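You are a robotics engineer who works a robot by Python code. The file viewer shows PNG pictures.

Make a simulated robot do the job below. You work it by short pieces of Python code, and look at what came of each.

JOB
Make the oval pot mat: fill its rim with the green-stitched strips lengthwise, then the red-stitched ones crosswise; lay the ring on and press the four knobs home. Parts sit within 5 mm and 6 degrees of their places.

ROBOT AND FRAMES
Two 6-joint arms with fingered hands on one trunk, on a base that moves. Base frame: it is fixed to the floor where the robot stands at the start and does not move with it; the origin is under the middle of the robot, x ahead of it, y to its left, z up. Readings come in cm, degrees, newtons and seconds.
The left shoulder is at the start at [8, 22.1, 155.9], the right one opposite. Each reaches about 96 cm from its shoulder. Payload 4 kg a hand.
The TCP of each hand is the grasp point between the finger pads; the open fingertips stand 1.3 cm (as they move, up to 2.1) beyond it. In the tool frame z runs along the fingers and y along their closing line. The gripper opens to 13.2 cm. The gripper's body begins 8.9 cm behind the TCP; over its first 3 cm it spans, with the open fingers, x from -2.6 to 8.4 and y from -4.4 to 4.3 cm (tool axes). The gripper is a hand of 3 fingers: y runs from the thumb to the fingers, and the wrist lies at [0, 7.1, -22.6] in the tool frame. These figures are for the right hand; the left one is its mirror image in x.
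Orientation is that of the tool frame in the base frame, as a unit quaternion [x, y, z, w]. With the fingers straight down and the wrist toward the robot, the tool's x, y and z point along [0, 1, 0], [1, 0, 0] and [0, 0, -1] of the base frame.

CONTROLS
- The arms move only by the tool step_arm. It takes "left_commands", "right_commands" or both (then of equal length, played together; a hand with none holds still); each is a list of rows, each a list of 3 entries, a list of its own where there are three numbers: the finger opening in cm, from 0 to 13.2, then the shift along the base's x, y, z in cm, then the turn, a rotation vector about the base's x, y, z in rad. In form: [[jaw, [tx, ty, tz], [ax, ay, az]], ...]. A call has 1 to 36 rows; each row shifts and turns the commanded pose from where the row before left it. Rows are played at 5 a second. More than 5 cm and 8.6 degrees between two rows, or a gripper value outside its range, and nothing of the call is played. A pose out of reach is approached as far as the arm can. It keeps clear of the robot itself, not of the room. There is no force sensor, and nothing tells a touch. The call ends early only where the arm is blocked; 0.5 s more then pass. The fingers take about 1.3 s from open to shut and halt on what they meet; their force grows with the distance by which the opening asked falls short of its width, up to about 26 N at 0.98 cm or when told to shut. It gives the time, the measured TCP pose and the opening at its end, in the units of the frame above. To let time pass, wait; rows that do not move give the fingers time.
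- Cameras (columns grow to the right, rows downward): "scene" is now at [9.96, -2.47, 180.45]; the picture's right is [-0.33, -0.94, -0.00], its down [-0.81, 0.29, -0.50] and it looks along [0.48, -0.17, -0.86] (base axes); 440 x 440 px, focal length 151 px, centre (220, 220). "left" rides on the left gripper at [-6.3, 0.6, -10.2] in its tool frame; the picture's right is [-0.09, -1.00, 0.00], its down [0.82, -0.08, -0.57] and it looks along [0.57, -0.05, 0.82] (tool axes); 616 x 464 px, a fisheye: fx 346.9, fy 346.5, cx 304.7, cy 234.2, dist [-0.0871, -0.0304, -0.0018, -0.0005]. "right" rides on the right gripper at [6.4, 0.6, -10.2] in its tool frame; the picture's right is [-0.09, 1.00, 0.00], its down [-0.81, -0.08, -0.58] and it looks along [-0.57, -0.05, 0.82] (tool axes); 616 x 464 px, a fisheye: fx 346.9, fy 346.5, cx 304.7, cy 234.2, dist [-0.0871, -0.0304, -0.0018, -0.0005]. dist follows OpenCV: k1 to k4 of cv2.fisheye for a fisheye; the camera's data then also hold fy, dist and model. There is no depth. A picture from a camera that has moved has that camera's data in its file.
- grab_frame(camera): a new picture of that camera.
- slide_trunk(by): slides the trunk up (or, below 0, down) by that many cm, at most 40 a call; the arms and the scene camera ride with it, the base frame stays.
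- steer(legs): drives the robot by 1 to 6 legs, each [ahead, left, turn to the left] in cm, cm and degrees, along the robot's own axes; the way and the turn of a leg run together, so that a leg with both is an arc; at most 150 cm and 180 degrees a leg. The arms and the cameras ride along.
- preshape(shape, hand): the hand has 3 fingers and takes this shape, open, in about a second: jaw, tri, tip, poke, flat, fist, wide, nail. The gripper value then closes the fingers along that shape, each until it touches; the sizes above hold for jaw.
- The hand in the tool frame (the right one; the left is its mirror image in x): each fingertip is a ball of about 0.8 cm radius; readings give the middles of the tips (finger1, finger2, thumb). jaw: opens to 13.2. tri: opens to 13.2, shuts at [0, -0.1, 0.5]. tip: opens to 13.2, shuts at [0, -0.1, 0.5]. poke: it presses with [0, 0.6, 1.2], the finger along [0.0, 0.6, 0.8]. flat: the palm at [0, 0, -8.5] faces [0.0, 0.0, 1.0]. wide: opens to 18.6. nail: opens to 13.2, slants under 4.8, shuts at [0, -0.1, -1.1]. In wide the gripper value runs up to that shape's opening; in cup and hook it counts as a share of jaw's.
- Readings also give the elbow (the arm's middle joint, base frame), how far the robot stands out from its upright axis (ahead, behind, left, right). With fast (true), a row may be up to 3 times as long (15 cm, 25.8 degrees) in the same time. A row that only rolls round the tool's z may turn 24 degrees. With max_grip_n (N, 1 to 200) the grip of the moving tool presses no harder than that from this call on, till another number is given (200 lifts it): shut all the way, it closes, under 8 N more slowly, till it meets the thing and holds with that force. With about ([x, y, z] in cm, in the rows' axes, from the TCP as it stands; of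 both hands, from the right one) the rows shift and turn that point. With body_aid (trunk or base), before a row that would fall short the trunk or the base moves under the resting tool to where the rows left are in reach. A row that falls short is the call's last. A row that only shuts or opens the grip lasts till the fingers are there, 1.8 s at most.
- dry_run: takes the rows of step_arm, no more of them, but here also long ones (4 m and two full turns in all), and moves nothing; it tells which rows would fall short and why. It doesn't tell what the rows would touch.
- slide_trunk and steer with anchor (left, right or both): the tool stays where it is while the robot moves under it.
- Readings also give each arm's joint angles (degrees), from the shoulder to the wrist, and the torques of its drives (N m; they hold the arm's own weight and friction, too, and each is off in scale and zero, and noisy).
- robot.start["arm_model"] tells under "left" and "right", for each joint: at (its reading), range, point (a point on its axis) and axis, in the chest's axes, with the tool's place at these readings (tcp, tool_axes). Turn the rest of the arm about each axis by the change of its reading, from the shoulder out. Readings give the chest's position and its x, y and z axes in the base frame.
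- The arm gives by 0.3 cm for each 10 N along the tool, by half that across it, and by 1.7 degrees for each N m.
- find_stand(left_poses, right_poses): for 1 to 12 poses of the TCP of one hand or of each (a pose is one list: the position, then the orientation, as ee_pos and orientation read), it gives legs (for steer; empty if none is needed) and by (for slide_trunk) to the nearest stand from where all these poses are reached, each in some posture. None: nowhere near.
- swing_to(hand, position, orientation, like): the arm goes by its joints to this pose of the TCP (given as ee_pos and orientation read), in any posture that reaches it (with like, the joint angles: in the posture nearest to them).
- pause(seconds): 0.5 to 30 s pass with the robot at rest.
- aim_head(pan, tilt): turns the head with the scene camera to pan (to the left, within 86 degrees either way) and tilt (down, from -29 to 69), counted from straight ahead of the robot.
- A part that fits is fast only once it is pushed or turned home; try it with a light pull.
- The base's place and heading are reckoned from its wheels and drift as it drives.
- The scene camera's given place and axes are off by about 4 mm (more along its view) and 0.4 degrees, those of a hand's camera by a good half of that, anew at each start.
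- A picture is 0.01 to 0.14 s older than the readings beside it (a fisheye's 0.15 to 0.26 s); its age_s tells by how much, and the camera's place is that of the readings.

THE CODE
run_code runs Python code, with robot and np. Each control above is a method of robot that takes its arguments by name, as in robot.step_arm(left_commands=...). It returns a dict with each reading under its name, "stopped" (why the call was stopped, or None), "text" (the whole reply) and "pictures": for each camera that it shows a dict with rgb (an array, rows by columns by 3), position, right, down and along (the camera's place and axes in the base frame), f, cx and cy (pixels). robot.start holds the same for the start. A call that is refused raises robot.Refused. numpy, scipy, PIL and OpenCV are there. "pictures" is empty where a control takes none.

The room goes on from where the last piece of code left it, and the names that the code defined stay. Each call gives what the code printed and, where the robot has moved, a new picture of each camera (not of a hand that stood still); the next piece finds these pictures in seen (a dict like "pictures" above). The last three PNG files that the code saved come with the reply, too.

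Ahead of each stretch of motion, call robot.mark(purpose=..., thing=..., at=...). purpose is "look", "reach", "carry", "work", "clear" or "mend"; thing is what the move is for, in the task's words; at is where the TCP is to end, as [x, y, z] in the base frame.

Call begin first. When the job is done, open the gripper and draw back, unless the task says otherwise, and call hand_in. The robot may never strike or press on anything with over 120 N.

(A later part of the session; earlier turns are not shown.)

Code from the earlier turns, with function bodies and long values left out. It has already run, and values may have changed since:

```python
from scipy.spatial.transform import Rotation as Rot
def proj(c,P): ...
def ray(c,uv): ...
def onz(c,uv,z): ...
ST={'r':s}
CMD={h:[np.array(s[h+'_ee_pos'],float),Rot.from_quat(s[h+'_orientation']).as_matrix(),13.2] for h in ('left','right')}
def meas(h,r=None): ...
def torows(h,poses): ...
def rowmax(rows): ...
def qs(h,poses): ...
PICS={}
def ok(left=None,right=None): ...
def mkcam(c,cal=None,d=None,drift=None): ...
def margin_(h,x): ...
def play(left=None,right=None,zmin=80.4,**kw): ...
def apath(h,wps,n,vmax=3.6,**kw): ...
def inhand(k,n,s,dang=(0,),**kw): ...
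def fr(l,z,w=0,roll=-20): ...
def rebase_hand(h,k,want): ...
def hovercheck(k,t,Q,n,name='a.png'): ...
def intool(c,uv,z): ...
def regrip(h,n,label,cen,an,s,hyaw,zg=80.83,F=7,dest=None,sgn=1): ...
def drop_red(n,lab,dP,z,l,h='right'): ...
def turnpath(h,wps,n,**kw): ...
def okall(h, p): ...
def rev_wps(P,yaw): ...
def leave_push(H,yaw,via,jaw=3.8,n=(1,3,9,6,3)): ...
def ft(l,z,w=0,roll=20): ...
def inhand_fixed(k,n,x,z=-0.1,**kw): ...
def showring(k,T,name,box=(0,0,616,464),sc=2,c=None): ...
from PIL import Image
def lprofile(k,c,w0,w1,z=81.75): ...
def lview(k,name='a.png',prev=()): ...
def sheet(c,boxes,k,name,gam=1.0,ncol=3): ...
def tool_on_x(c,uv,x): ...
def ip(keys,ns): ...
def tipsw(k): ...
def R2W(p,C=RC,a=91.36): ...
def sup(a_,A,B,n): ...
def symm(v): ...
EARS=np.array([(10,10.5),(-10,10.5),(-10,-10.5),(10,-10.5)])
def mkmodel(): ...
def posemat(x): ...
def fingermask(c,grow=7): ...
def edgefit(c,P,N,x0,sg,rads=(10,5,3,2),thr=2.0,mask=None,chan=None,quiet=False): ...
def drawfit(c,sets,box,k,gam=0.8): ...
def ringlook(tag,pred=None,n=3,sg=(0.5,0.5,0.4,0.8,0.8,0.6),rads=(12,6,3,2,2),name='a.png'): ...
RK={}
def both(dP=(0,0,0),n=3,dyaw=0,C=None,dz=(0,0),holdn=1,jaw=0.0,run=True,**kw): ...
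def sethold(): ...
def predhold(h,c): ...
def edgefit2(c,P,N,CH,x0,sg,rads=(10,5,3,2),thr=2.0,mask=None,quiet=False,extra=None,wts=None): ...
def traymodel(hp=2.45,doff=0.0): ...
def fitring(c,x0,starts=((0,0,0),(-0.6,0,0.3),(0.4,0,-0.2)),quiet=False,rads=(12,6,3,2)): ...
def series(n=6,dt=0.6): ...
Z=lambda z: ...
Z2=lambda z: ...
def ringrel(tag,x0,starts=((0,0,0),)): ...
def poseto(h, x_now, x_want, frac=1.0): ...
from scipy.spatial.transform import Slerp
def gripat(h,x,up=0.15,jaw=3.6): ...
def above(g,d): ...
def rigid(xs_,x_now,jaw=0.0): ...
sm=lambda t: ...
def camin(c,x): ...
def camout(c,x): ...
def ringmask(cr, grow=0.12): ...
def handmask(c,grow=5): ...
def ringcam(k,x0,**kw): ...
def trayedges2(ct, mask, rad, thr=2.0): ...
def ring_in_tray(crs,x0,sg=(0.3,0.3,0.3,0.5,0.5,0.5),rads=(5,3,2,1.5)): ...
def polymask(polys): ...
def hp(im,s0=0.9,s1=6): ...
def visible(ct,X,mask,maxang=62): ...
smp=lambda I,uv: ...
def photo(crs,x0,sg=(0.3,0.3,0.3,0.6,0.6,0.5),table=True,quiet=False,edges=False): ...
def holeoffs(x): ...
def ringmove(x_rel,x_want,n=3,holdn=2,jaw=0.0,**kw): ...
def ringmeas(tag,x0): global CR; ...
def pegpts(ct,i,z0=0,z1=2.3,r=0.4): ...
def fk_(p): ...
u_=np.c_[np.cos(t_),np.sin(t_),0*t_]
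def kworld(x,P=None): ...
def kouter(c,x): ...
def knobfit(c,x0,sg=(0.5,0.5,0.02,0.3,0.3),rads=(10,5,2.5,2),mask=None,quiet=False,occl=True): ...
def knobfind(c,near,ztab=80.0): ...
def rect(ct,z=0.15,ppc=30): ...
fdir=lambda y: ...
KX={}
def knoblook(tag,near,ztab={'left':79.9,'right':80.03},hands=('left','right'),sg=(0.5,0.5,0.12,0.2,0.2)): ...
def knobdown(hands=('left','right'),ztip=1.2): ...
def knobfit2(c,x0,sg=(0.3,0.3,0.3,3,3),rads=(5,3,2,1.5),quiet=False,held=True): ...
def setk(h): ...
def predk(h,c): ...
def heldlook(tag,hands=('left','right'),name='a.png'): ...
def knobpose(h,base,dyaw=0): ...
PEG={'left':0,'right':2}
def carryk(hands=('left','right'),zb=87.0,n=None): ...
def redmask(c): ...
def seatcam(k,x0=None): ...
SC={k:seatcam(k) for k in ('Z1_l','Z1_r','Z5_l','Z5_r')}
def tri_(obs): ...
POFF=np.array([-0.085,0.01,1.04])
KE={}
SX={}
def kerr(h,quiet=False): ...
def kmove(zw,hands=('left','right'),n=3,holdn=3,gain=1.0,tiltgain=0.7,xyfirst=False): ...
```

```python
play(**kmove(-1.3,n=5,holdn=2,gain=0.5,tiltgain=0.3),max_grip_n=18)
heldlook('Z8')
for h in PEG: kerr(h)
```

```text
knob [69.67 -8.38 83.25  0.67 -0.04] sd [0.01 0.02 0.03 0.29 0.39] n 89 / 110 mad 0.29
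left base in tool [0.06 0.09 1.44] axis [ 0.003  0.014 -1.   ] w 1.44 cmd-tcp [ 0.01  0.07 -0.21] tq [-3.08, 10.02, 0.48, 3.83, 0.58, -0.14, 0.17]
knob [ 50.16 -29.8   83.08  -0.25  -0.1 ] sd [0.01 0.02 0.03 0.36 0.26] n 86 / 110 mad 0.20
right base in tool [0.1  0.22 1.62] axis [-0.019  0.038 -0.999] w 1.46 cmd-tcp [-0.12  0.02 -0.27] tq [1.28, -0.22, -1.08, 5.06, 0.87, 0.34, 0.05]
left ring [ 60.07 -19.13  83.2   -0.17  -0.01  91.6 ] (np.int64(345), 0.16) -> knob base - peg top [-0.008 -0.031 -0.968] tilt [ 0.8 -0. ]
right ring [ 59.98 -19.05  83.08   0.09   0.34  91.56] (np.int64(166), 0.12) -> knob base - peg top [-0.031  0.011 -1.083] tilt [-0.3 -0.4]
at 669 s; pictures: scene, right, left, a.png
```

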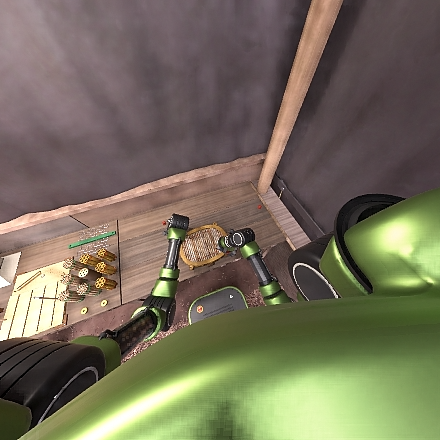

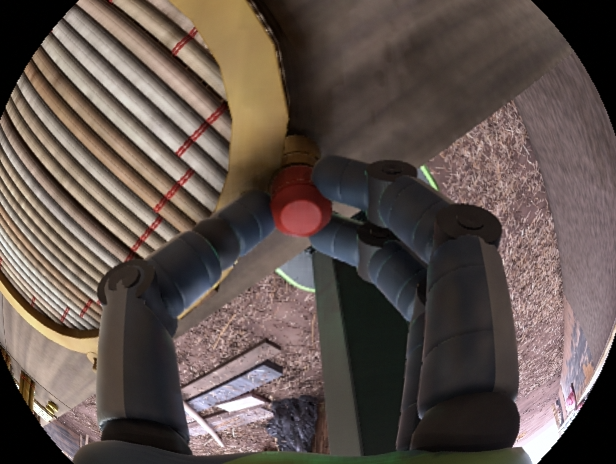

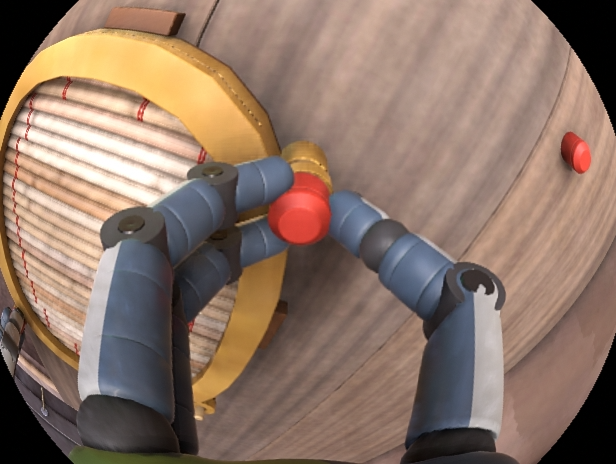

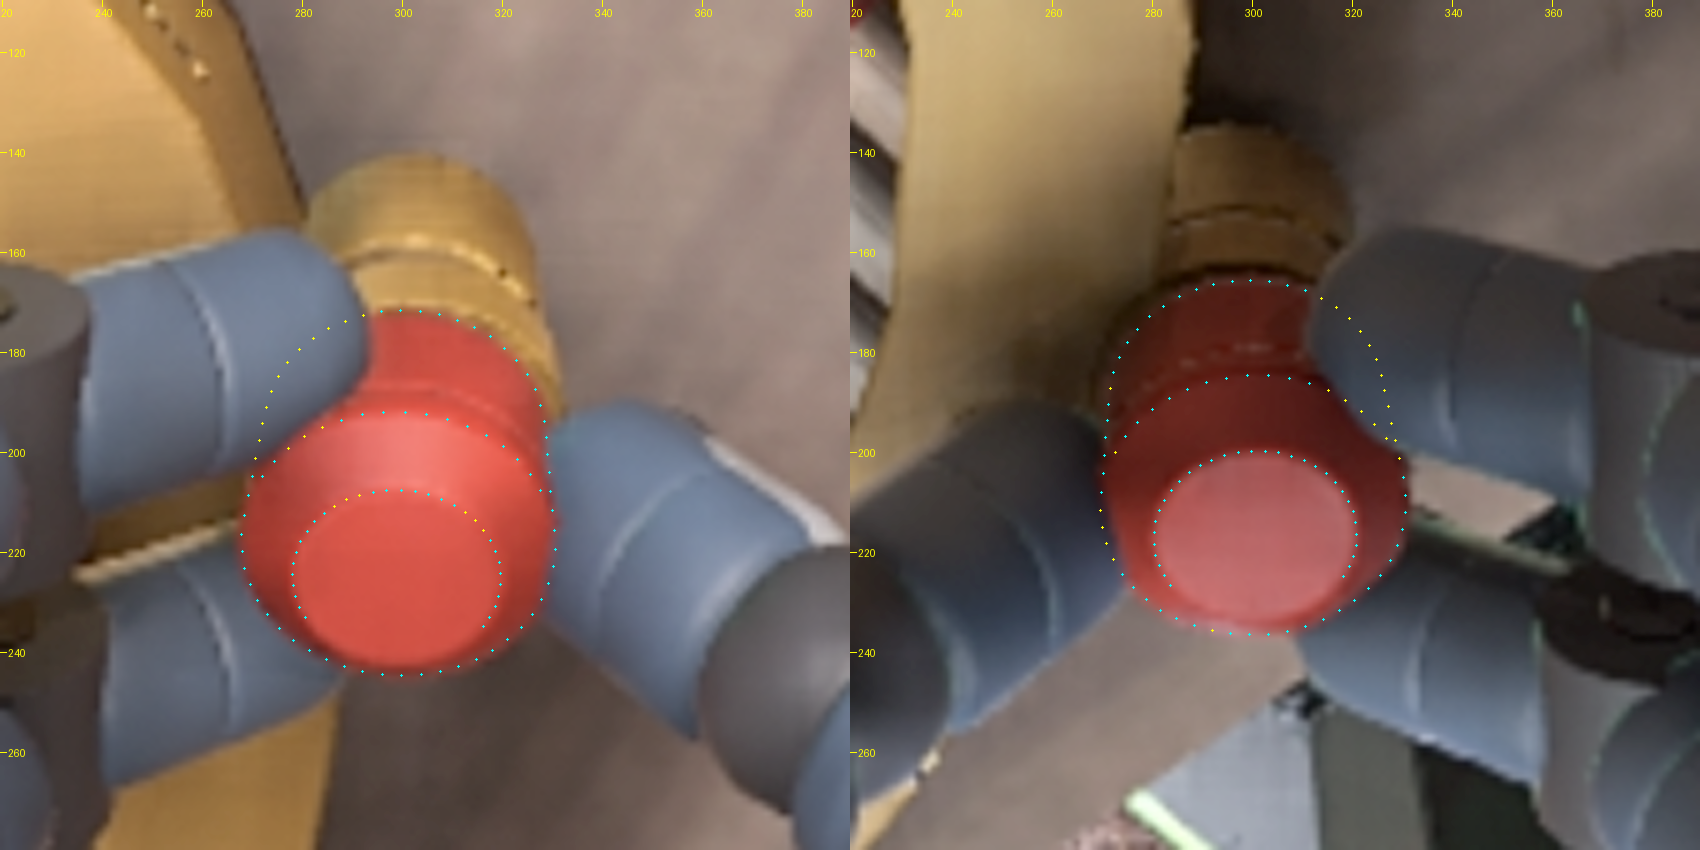

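```python
def dz_move(dz,hands=('left','right'),n=3,holdn=2,jaw=None,**kw):
    o={}
    for h in hands:
        P,R,j=CMD[h]; d=dz[h] if isinstance(dz,dict) else dz; jj=j if jaw is None else jaw
        o[h]=[(P+[0,0,d*sm(i/n)],R,jj) for i in range(1,n+1)]; o[h]+=[o[h][-1]]*holdn
    return play(**o,**kw)
def force(h,t0):
    # vertical force from the change of shoulder and elbow torques (rough)
    t=np.array(ST['r'][h+'_joint torques'])-t0; P=meas(h)[0]; el=np.array(ST['r'][h+'_elbow']); sh=np.array([24.7,7.3 if h=='left' else -37,0])
    u=(P-sh)[:2]; u/=np.linalg.norm(u); return (round(-t[1]/((P-sh)[:2]@u/100),1),round(-t[3]/((P-el)[:2]@u/100),1))
T0={'left':np.array([-1.31,12.67,0.72,6.36,-0.29,0.12,0]),'right':np.array([1.42,0.66,-1.08,7.48,0.66,0.42,0.05])}
print([force(h,T0[h]) for h in T0])
dz_move(-0.4,max_grip_n=24)
print([force(h,T0[h]) for h in T0])
heldlook('Z9')
for h in PEG: kerr(h)
```

```text
[(np.float64(5.6), np.float64(6.4)), (np.float64(3.3), np.float64(6.3))]
[(np.float64(14.4), np.float64(10.0)), (np.float64(10.9), np.float64(10.3))]
knob [69.63 -8.33 83.21  0.48  0.21] sd [0.02 0.02 0.03 0.28 0.4 ] n 89 / 110 mad 0.32
left base in tool [0.06 0.09 1.37] axis [ 0.006  0.007 -1.   ] w 1.49 cmd-tcp [ 0.06  0.02 -0.51] tq [-2.84, 5.8, 0.34, 2.43, 0.96, -0.5, 0.07]
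knob [ 50.16 -29.89  83.21  -0.47  -0.51] sd [0.01 0.01 0.03 0.32 0.24] n 91 / 110 mad 0.23
right base in tool [0.16 0.27 1.43] axis [-0.022  0.037 -0.999] w 1.48 cmd-tcp [-0.09  0.03 -0.6 ] tq [1.45, -2.23, -1.08, 3.51, 0.26, 0.2, -0.03]
left ring [ 60.03 -19.09  83.17  -0.17  -0.1   91.63] (np.int64(336), 0.17) -> knob base - peg top [-0.013 -0.031 -0.987] tilt [0.6 0.3]
right ring [ 59.97 -19.11  83.18   0.1    0.34  91.54] (np.int64(165), 0.11) -> knob base - peg top [-0.005 -0.028 -1.054] tilt [-0.6 -0.9]
at 670 s; pictures: scene, a.png
```

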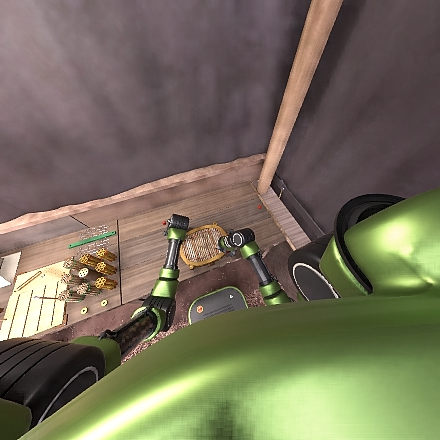

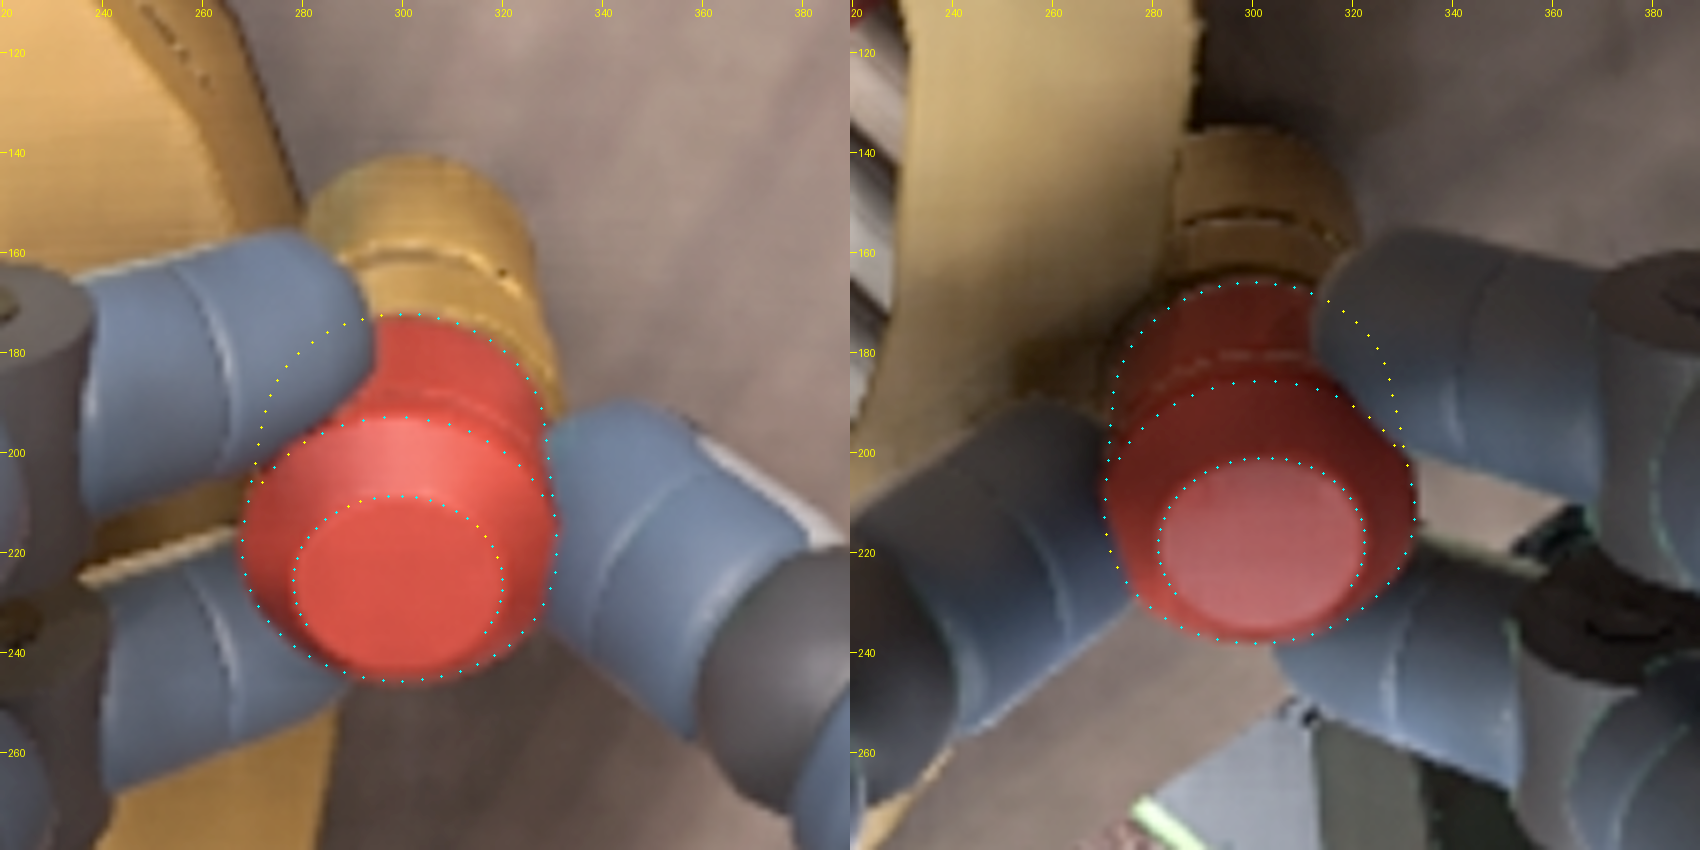

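```python
dz_move(1.2,n=4,max_grip_n=9)
print([force(h,T0[h]) for h in T0])
heldlook('Z10')
for h in PEG: kerr(h)
```

```text
[(np.float64(0.8), np.float64(-1.9)), (np.float64(-3.9), np.float64(-3.8))]
knob [69.55 -8.34 83.61 -0.77 -0.84] sd [0.01 0.02 0.03 0.27 0.35] n 90 / 110 mad 0.25
left base in tool [0.07 0.06 1.52] axis [-0.024  0.021 -0.999] w 1.33 cmd-tcp [0.16 0.04 0.15] tq [-2.4, 12.31, 0.25, 7.12, 0.17, 0.09, 0.08]
knob [ 50.34 -29.87  83.65  -1.26  -1.2 ] sd [0.01 0.01 0.03 0.31 0.27] n 89 / 110 mad 0.20
right base in tool [0.17 0.29 1.72] axis [-0.045  0.036 -0.998] w 1.27 cmd-tcp [-0.28 -0.02 -0.14] tq [0.94, 1.69, -1.04, 8.93, 1.27, 0.76, 0.05]
left ring [ 59.99 -19.16  83.57  -1.1   -0.94  91.9 ] (np.int64(347), 0.19) -> knob base - peg top [-0.005 -0.018 -0.964] tilt [0.3 0.1]
right ring [ 60.12 -19.06  83.63  -0.78  -0.67  91.75] (np.int64(145), 0.09) -> knob base - peg top [-0.015 -0.015 -1.044] tilt [-0.5 -0.5]
at 672 s; pictures: scene, right, left, a.png
```

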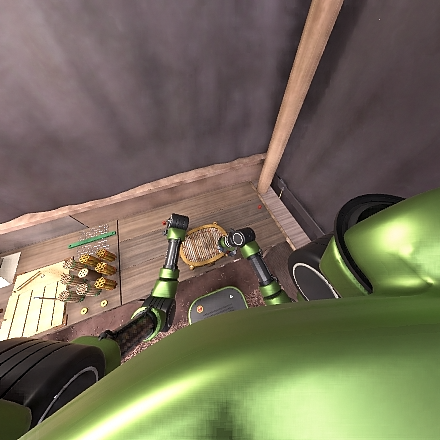

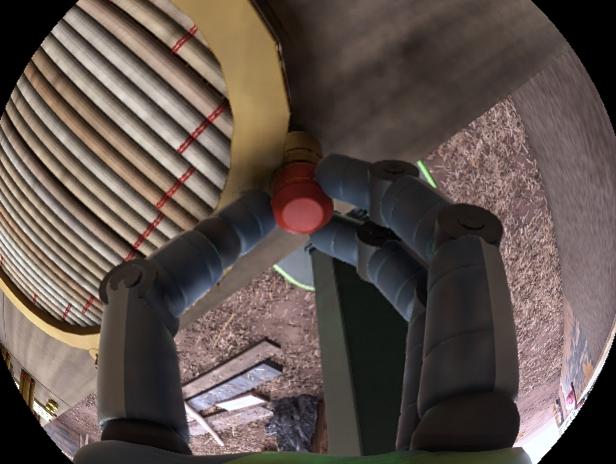

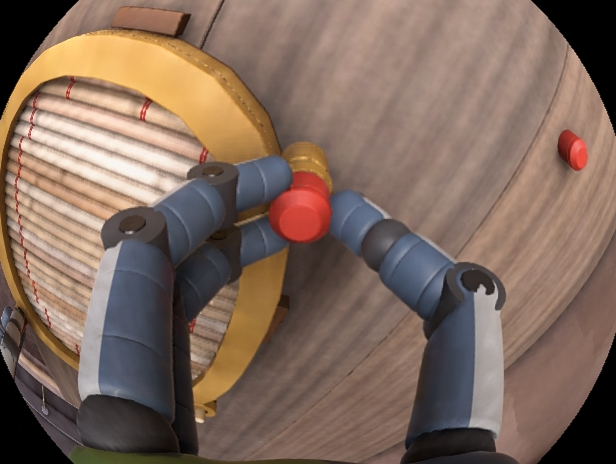

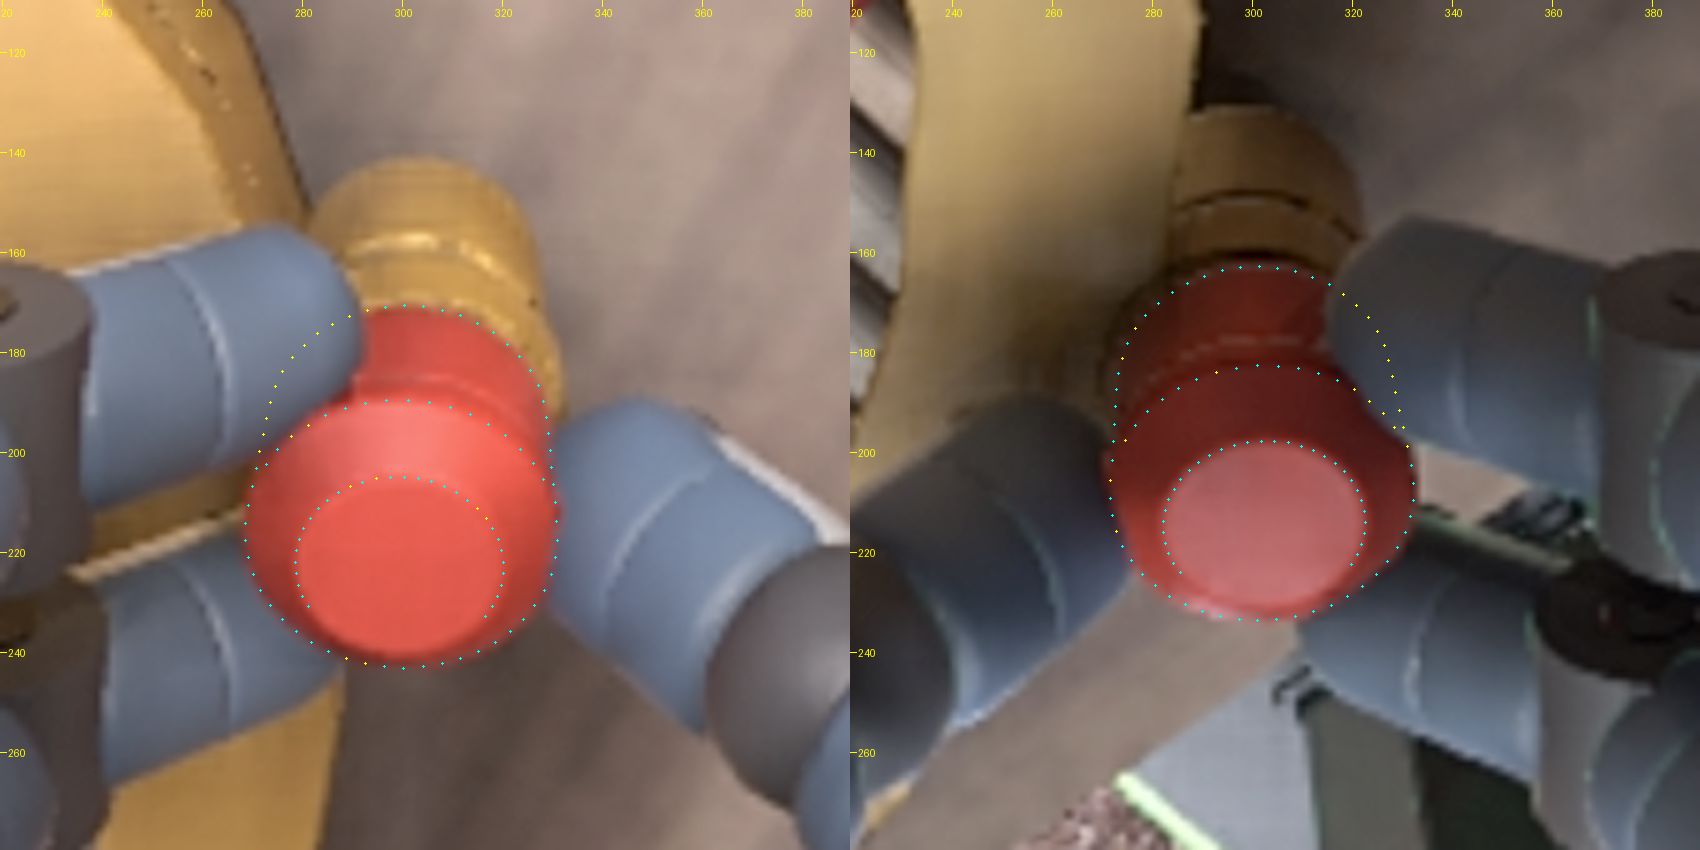

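```python
c=mkcam(PICS['Z10_l']); xD=knobfit(c,knobfind(c,np.array([83.3,1.1]),79.9),sg=(0.5,0.5,0.1,0.2,0.2))[0]
robot.mark(purpose='clear', thing='knobs', at=[50.3,-29.7,87.5])
o={}
for h in ('left','right'):
    P,R,_=CMD[h]; o[h]=[(P+[0,0,d],R,j) for d,j in ((-0.2,0),(-0.45,0),(-0.55,0),(-0.54,2.2),(-0.45,3.2),(0.0,3.6),(1.0,3.6))]
play(**o)
KD=np.r_[xD[:2],0]; KB=np.array([73.7,-62.6,0])
tl=KD-0.17*fdir(200)+[0.1,0.1,84.0]; tr=KB-0.17*fdir(236)+[-0.1,0,84.6]
pl=apath('left',[(CMD['left'][0]+[2.0,1.5,2.0],200,3.6),(np.r_[tl[:2]-[1.5,1.0],86.5],200,3.6),(tl,199.5,3.6)],9,vmax=4.0); pl+=[pl[-1]]*2
pr=apath('right',[(CMD['right'][0]+[2.5,-3.5,2.4],236,3.6),(np.r_[tr[:2]+[-2,3],87.5],236,3.6),(tr,236,3.6)],12,vmax=4.4); pr+=[pr[-1]]*2
print(np.array([p[0] for p in pr]).round(1).T)
if ok(left=pl,right=pr):
    robot.mark(purpose='reach', thing='knobs', at=[73.7,-62.6,81.7])
    play(left=pl,right=pr)
    knoblook('Z11',{'left':KD,'right':KB},ztab={'left':79.8,'right':80.0},sg=(0.5,0.5,0.3,0.2,0.2))
```

```text
knob [83.44  1.18 79.75 -0.01  0.01] sd [0.07 0.02 0.06 0.2  0.2 ] n 63 / 63 mad 0.11
[[ 50.5  51.1  51.8  52.8  54.7  57.1  59.5  62.1  64.6  67.   69.4  71.4  72.3  72.9  73.4  73.7  73.7  73.7]
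 [-30.1 -30.9 -31.8 -33.2 -35.9 -39.2 -42.6 -46.1 -49.6 -53.  -56.3 -59.  -60.4 -61.3 -62.  -62.5 -62.5 -62.5]
 [ 86.6  87.2  87.8  88.4  88.5  88.4  88.2  88.1  87.9  87.8  87.6  87.4  86.6  85.8  85.1  84.6  84.6  84.6]]
knob [83.32  1.14 79.8  -0.04 -0.01] sd [0.01 0.02 0.04 0.2  0.19] n 57 / 60 mad 0.21
left knob in tool [0.   0.23 2.83] tips z [3.54 3.54 3.58] cmd-tcp [0.14 0.14 0.22] tilt [-0.45  0.52] w 3.71 tq [-1.11, 17.96, 0.59, 6.95, -0.24, 0.25, 0.05]
knob [ 73.89 -62.69  80.11   0.08  -0.02] sd [0.01 0.01 0.04 0.21 0.19] n 60 / 60 mad 0.18
right knob in tool [0.16 0.32 3.55] tips z [4.09 4.16 4.3 ] cmd-tcp [-0.24 -0.13 -0.21] tilt [ 0.08 -0.08] w 3.48 tq [1.12, 14.05, -1.05, 7.43, 0.84, 0.11, 0.07]
at 679 s; pictures: scene, right, left, a.png
```

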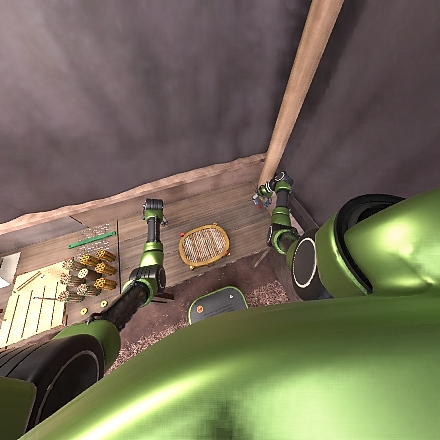

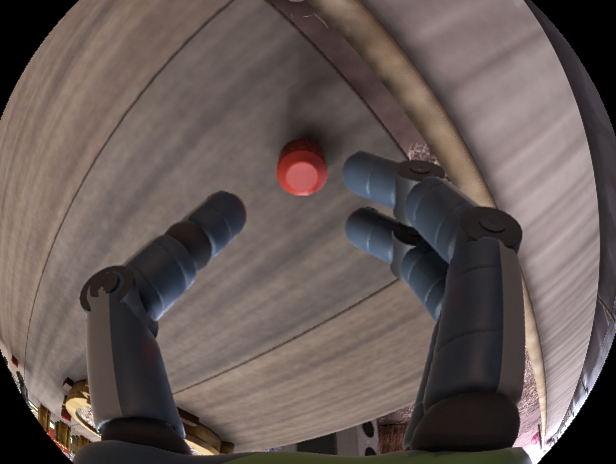

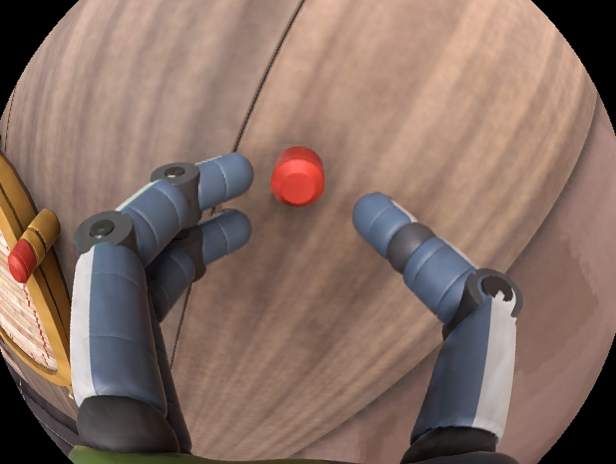

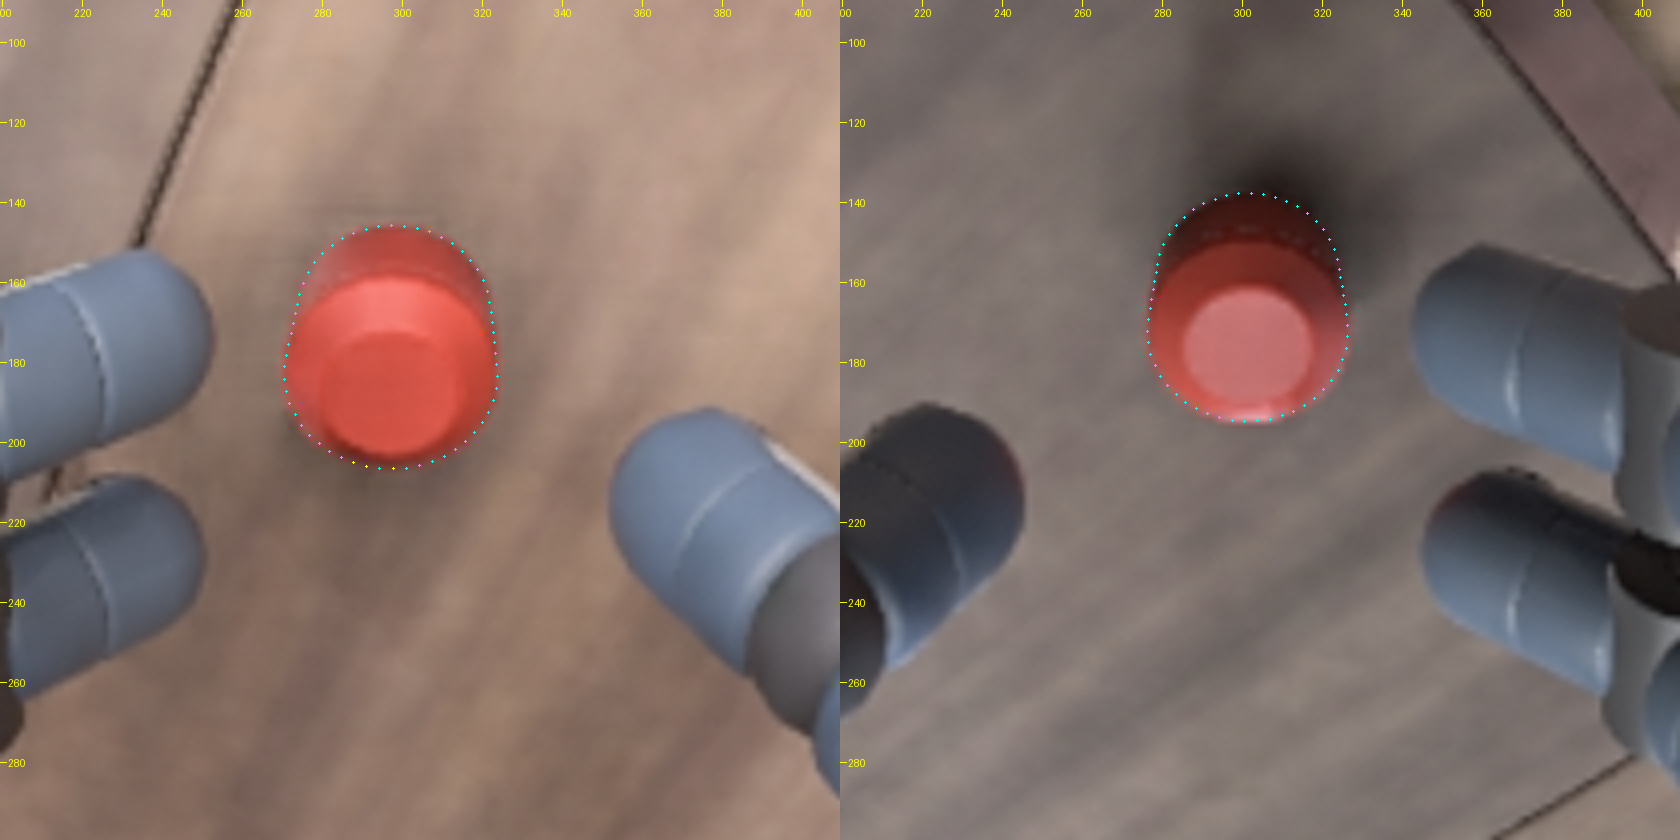

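```python
play(**knobdown(ztip=1.25),max_grip_n=10)
knoblook('Z12',{'left':KD,'right':KB},ztab={'left':79.85,'right':80.1},sg=(0.5,0.5,0.15,0.5,0.5))
for h in KX: setk(h)
robot.mark(purpose='carry', thing='knobs', at=[70.3,-29.3,85.0])
o={h:[(CMD[h][0]+[0,0,dz],CMD[h][1],0.0) for dz in (0.3,0.9,1.4,1.5,1.5)] for h in CMD}
play(**o); heldlook('Z13')
PEG={'left':1,'right':3}
o=carryk(n=14)
for h in o: q=qs(h,o[h]); print(h,[margin_(h,v) for v in q],q[:,7].max())
print(np.array([p[0] for p in o['left']]).round(1).T); print(ok(**o),[rowmax(torows(h,o[h])) for h in o])
```

```text
knob [83.33  0.95 79.88  0.08 -2.  ] sd [0.02 0.02 0.04 0.5  0.71] n 31 / 60 mad 0.17
left knob in tool [0.02 0.16 0.54] tips z [1.23 1.12 1.34] cmd-tcp [0.17 0.3  0.19] tilt [-0.5   0.45] w 1.53 tq [-1.25, 18.15, 0.62, 6.92, -0.22, 0.26, 0.03]
knob [ 73.79 -62.89  80.11   2.96  -0.65] sd [0.02 0.03 0.05 1.08 0.99] n 33 / 60 mad 0.26
right knob in tool [-0.06  0.26  0.55] tips z [1.23 1.2  1.44] cmd-tcp [-0.24  0.04 -0.18] tilt [-0.08 -0.07] w 1.5 tq [1.23, 14.46, -1.17, 7.35, 0.84, 0.15, 0.01]
knob [83.34  1.   81.49 -0.09 -3.73] sd [0.01 0.01 0.03 0.25 0.33] n 90 / 110 mad 0.21
left base in tool [-0.03  0.13  1.56] axis [-0.033  0.065 -0.997] w 1.51 cmd-tcp [0.16 0.3  0.21] tq [-1.68, 18.35, 0.6, 7.03, -0.24, 0.18, -0.05]
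knob [ 73.77 -62.82  81.53   1.48  -2.7 ] sd [0.01 0.02 0.03 0.36 0.26] n 83 / 110 mad 0.26
right base in tool [-0.1   0.22  1.83] axis [-0.025  0.05  -0.998] w 1.49 cmd-tcp [-0.23  0.02 -0.23] tq [1.39, 14.3, -1.09, 7.44, 0.83, 0.09, 0.06]
left [26.2, 25.7, 25.1, 24.7, 24.8, 25.6, 27.3, 29.7, 32.7, 29.9, 26.6, 24.4, 23.1, 22.6, 22.6, 22.6] 63.60822224064931
right [24.6, 23.5, 22.0, 20.6, 19.5, 19.3, 20.2, 21.8, 23.7, 25.6, 27.4, 28.8, 29.8, 30.1, 30.1, 30.1] 65.6026183638514
[[83.6 83.6 82.6 80.5 77.7 74.2 70.4 66.3 62.3 58.6 55.3 52.7 50.9 50.3 50.3 50.3]
 [ 1.3  1.3  1.   0.4 -0.4 -1.5 -2.6 -3.8 -5.  -6.1 -7.1 -7.8 -8.4 -8.5 -8.5 -8.5]
 [83.6 84.3 85.4 86.6 87.7 88.4 88.7 88.7 88.7 88.7 88.7 88.7 88.7 88.7 88.7 88.7]]
True [(np.float64(4.21), np.float64(0.45)), (np.float64(4.08), np.float64(0.37))]
at 683 s; pictures: scene, right, left, a.png
```

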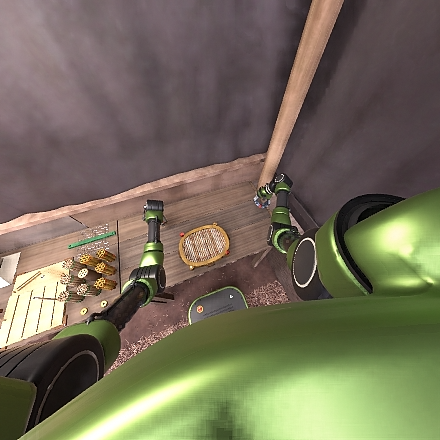

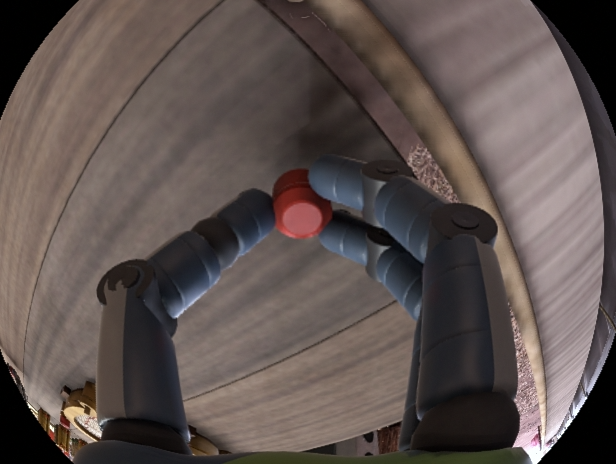

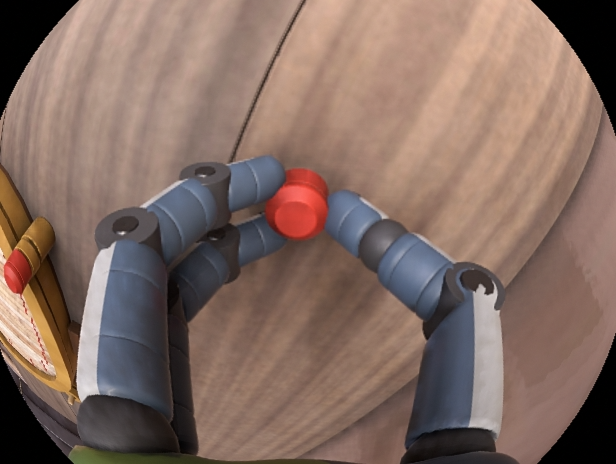

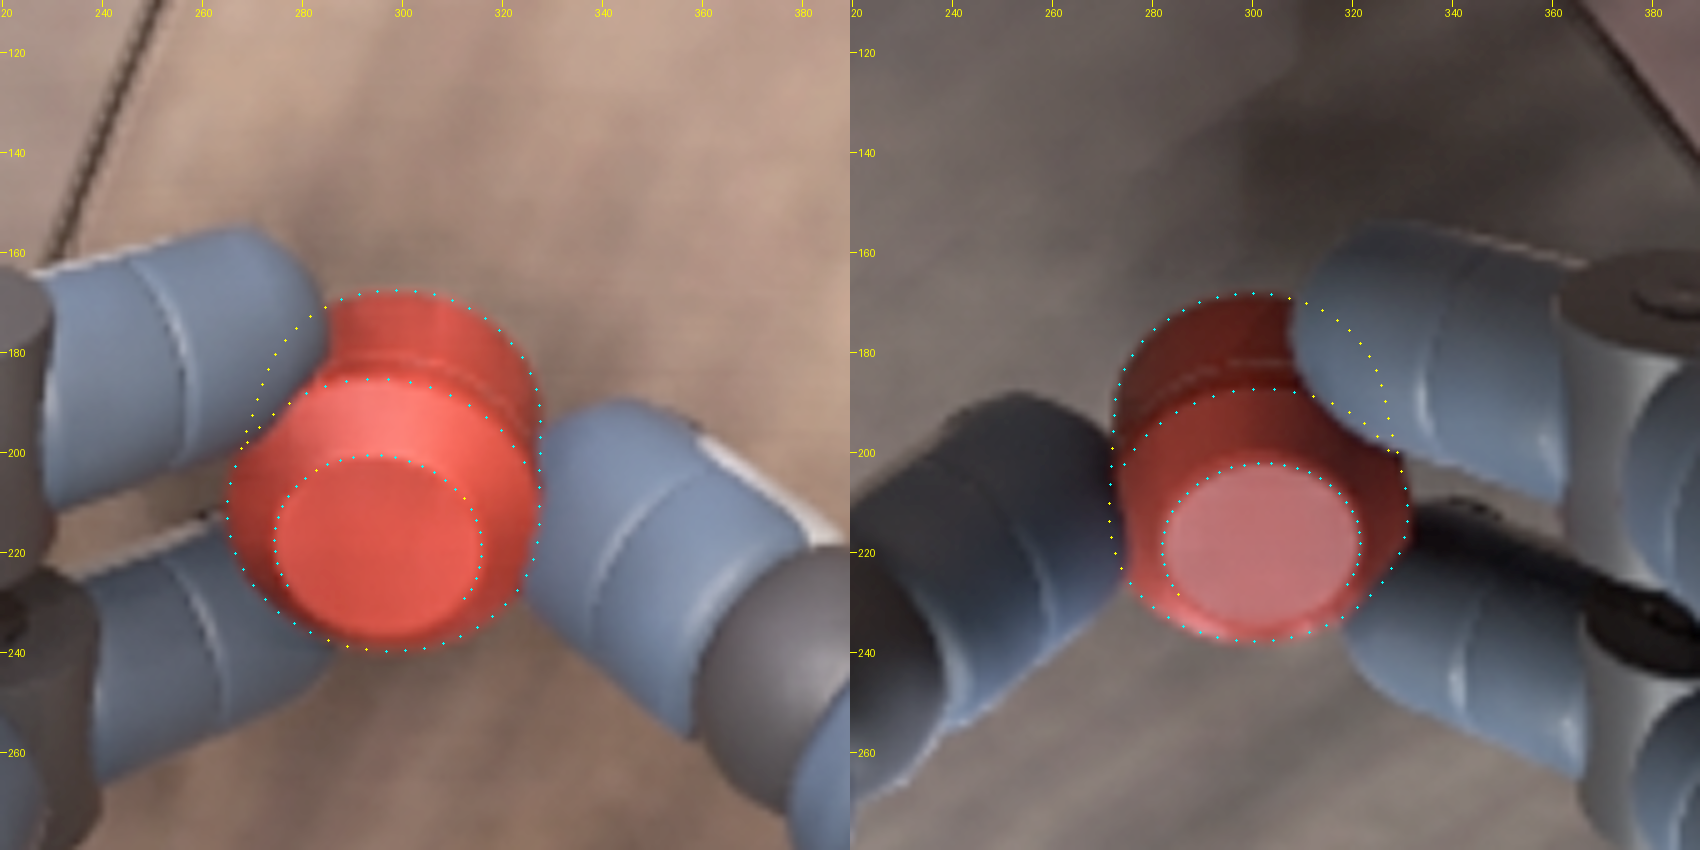

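```python
o=carryk(n=15,zb=87.3)
play(**o); heldlook('Z14')
SX.clear()
for h in PEG: kerr(h)
ims=[]
for h in ('left','right'):
    cr=seatcam(RK[h],SX[h]); SC[RK[h]]=cr; e=np.r_[EARS[PEG[h]],0]; u,v=proj(cr,e+[0,0,0.4]).round().astype(int)
    ims.append(drawfit(cr,[(e+0.4*u_[::2]+POFF,'red'),(e+0.49*u_[::2],'cyan'),(e+1.18*u_[::2],'cyan')],(u-28,v-28,u+28,v+28),14))
Image.fromarray(np.hstack(ims)).save('b.png')
```

```text
knob [49.87 -8.72 87.27 -0.1   1.37] sd [0.01 0.01 0.03 0.24 0.36] n 89 / 110 mad 0.23
left base in tool [0.   0.13 1.62] axis [-0.023  0.045 -0.999] w 1.48 cmd-tcp [0.22 0.14 0.17] tq [-1.16, 4.57, 0.39, 6.44, -0.41, 0.06, -0.01]
knob [ 70.4  -29.41  87.17  -1.26   1.08] sd [0.02 0.02 0.03 0.38 0.27] n 80 / 110 mad 0.25
right base in tool [-0.12  0.18  1.9 ] axis [-0.018  0.011 -1.   ] w 1.29 cmd-tcp [-0.19  0.12 -0.17] tq [1.34, 9.16, -1.14, 7.31, 0.67, 0.54, 0.0]
left ring [ 59.95 -19.23  83.09   0.12  -0.06  91.98] (np.int64(497), 0.15) -> knob base - peg top [0.358 0.37  3.127] tilt [-0.2  1.4]
right ring [ 59.95 -19.13  83.06   0.01   0.31  91.8 ] (np.int64(303), 0.13) -> knob base - peg top [ 0.185 -0.106  3.121] tilt [-1.3  0.8]
at 687 s; pictures: scene, right, left, a.png, b.png
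```

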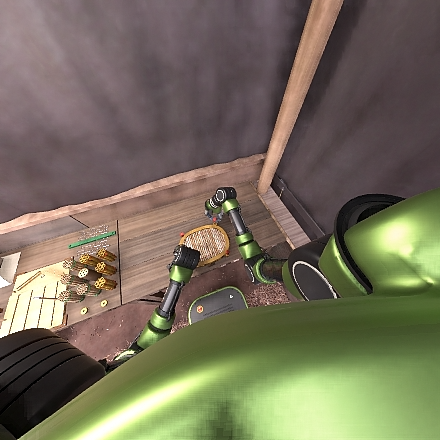

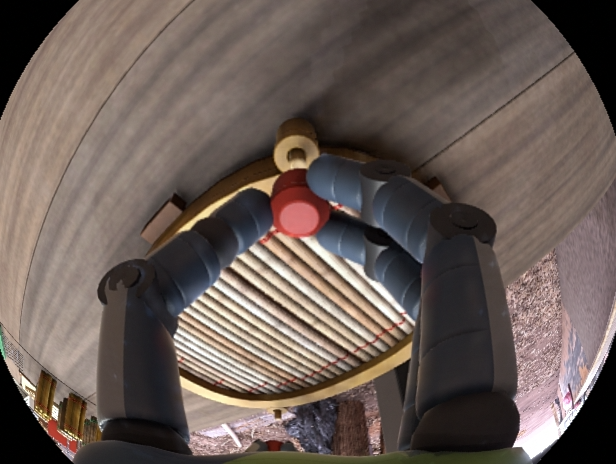

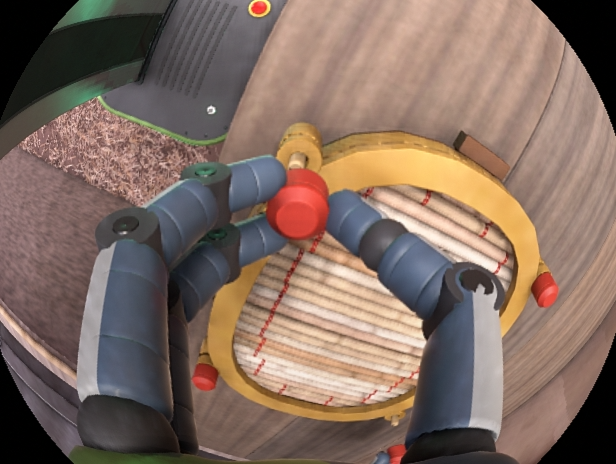

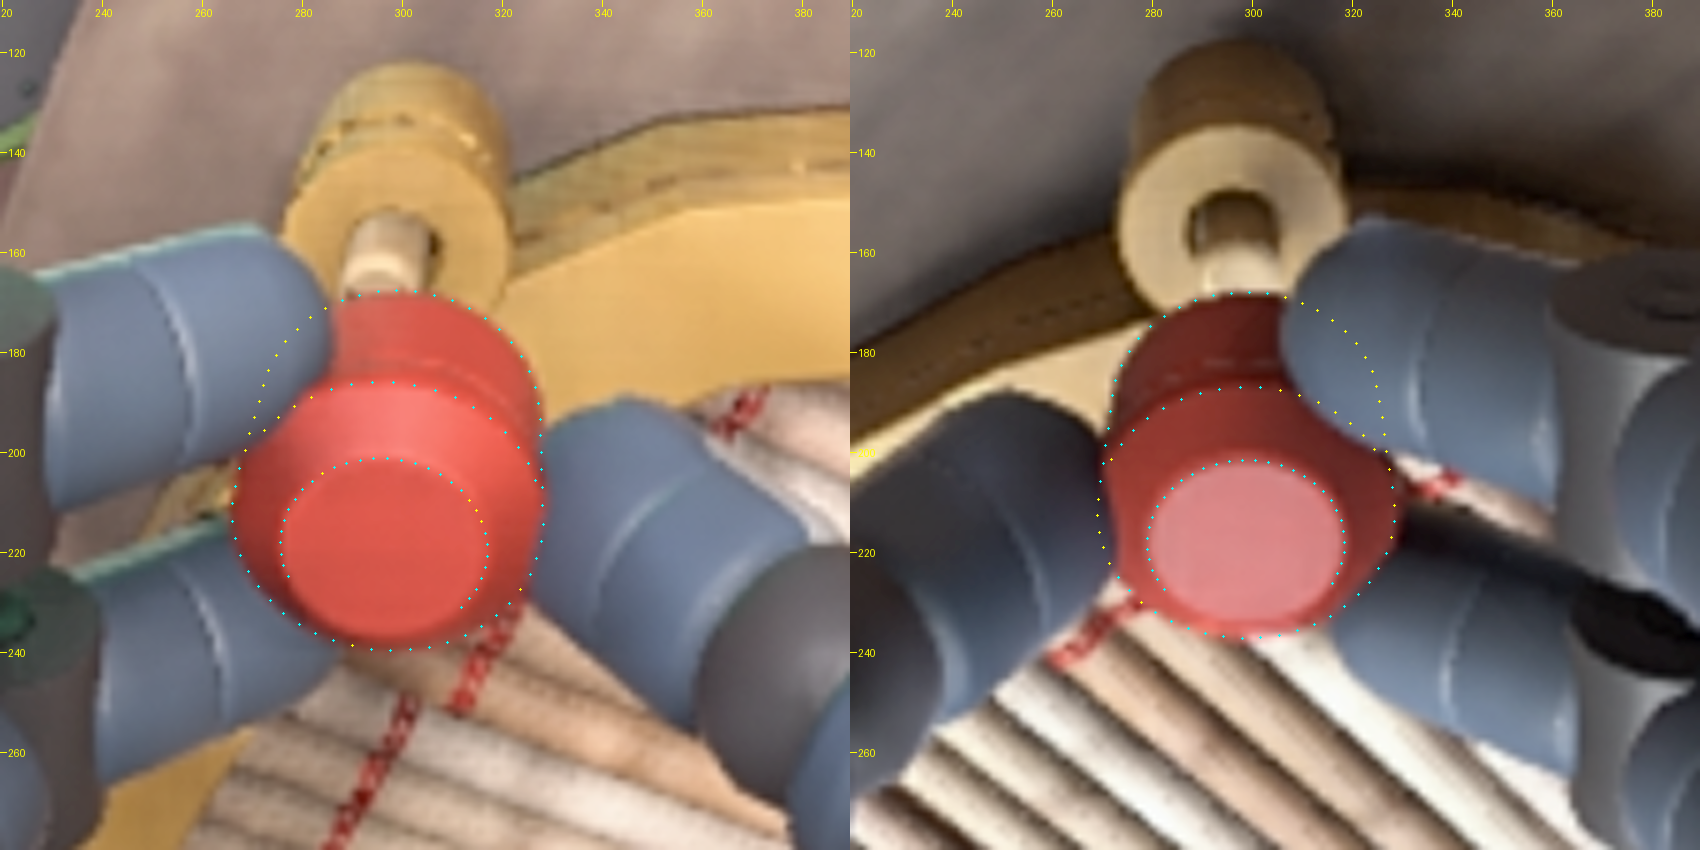

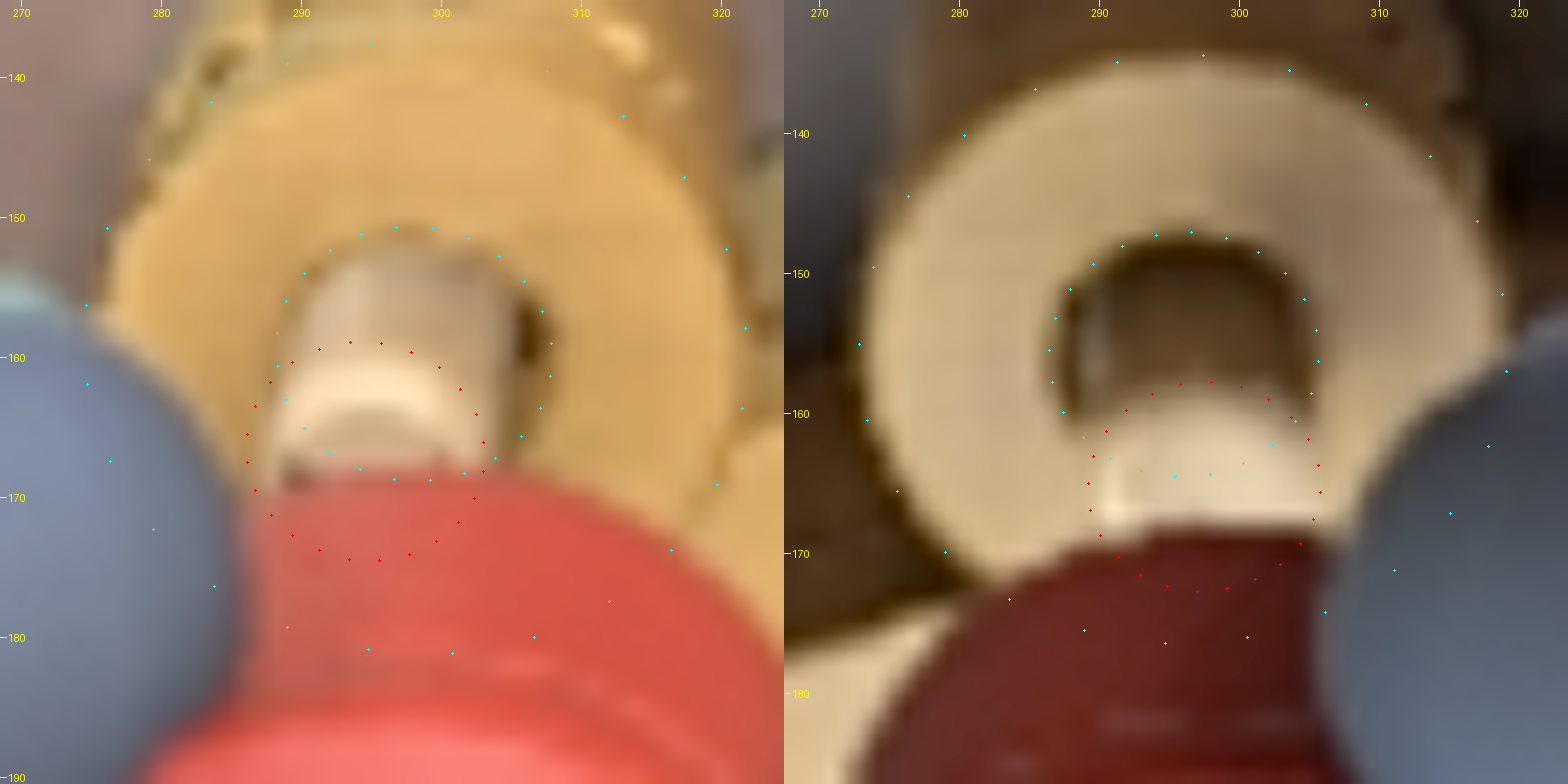

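```python
POFF=np.array([-0.06,0.0,1.04])
for h in PEG: kerr(h,quiet=True)
play(**kmove(0.35,n=4,holdn=2))
heldlook('Z15')
for h in PEG: kerr(h)
```

```text
knob [49.54 -9.15 84.47  0.07  0.15] sd [0.01 0.01 0.03 0.25 0.35] n 91 / 110 mad 0.22
left base in tool [0.   0.12 1.62] axis [-0.024  0.051 -0.998] w 1.48 cmd-tcp [0.21 0.19 0.19] tq [-1.11, 3.6, 1.09, 6.56, -0.4, 0.12, -0.02]
knob [ 70.05 -29.2   84.39  -0.37   1.33] sd [0.02 0.02 0.03 0.41 0.29] n 83 / 110 mad 0.33
right base in tool [-0.15  0.22  1.89] axis [-0.009  0.016 -1.   ] w 1.38 cmd-tcp [-0.07 -0.02 -0.16] tq [1.05, 8.94, -1.09, 7.53, 0.65, 0.55, 0.03]
left ring [ 60.   -19.2   83.05  -0.01  -0.09  92.  ] (np.int64(521), 0.19) -> knob base - peg top [-0.029 -0.09   0.397] tilt [0.1 0.2]
right ring [ 59.9  -18.98  83.12   0.01   0.11  91.89] (np.int64(220), 0.14) -> knob base - peg top [-0.128 -0.047  0.259] tilt [-0.4  1.2]
at 689 s; pictures: scene, right, left, a.png
```

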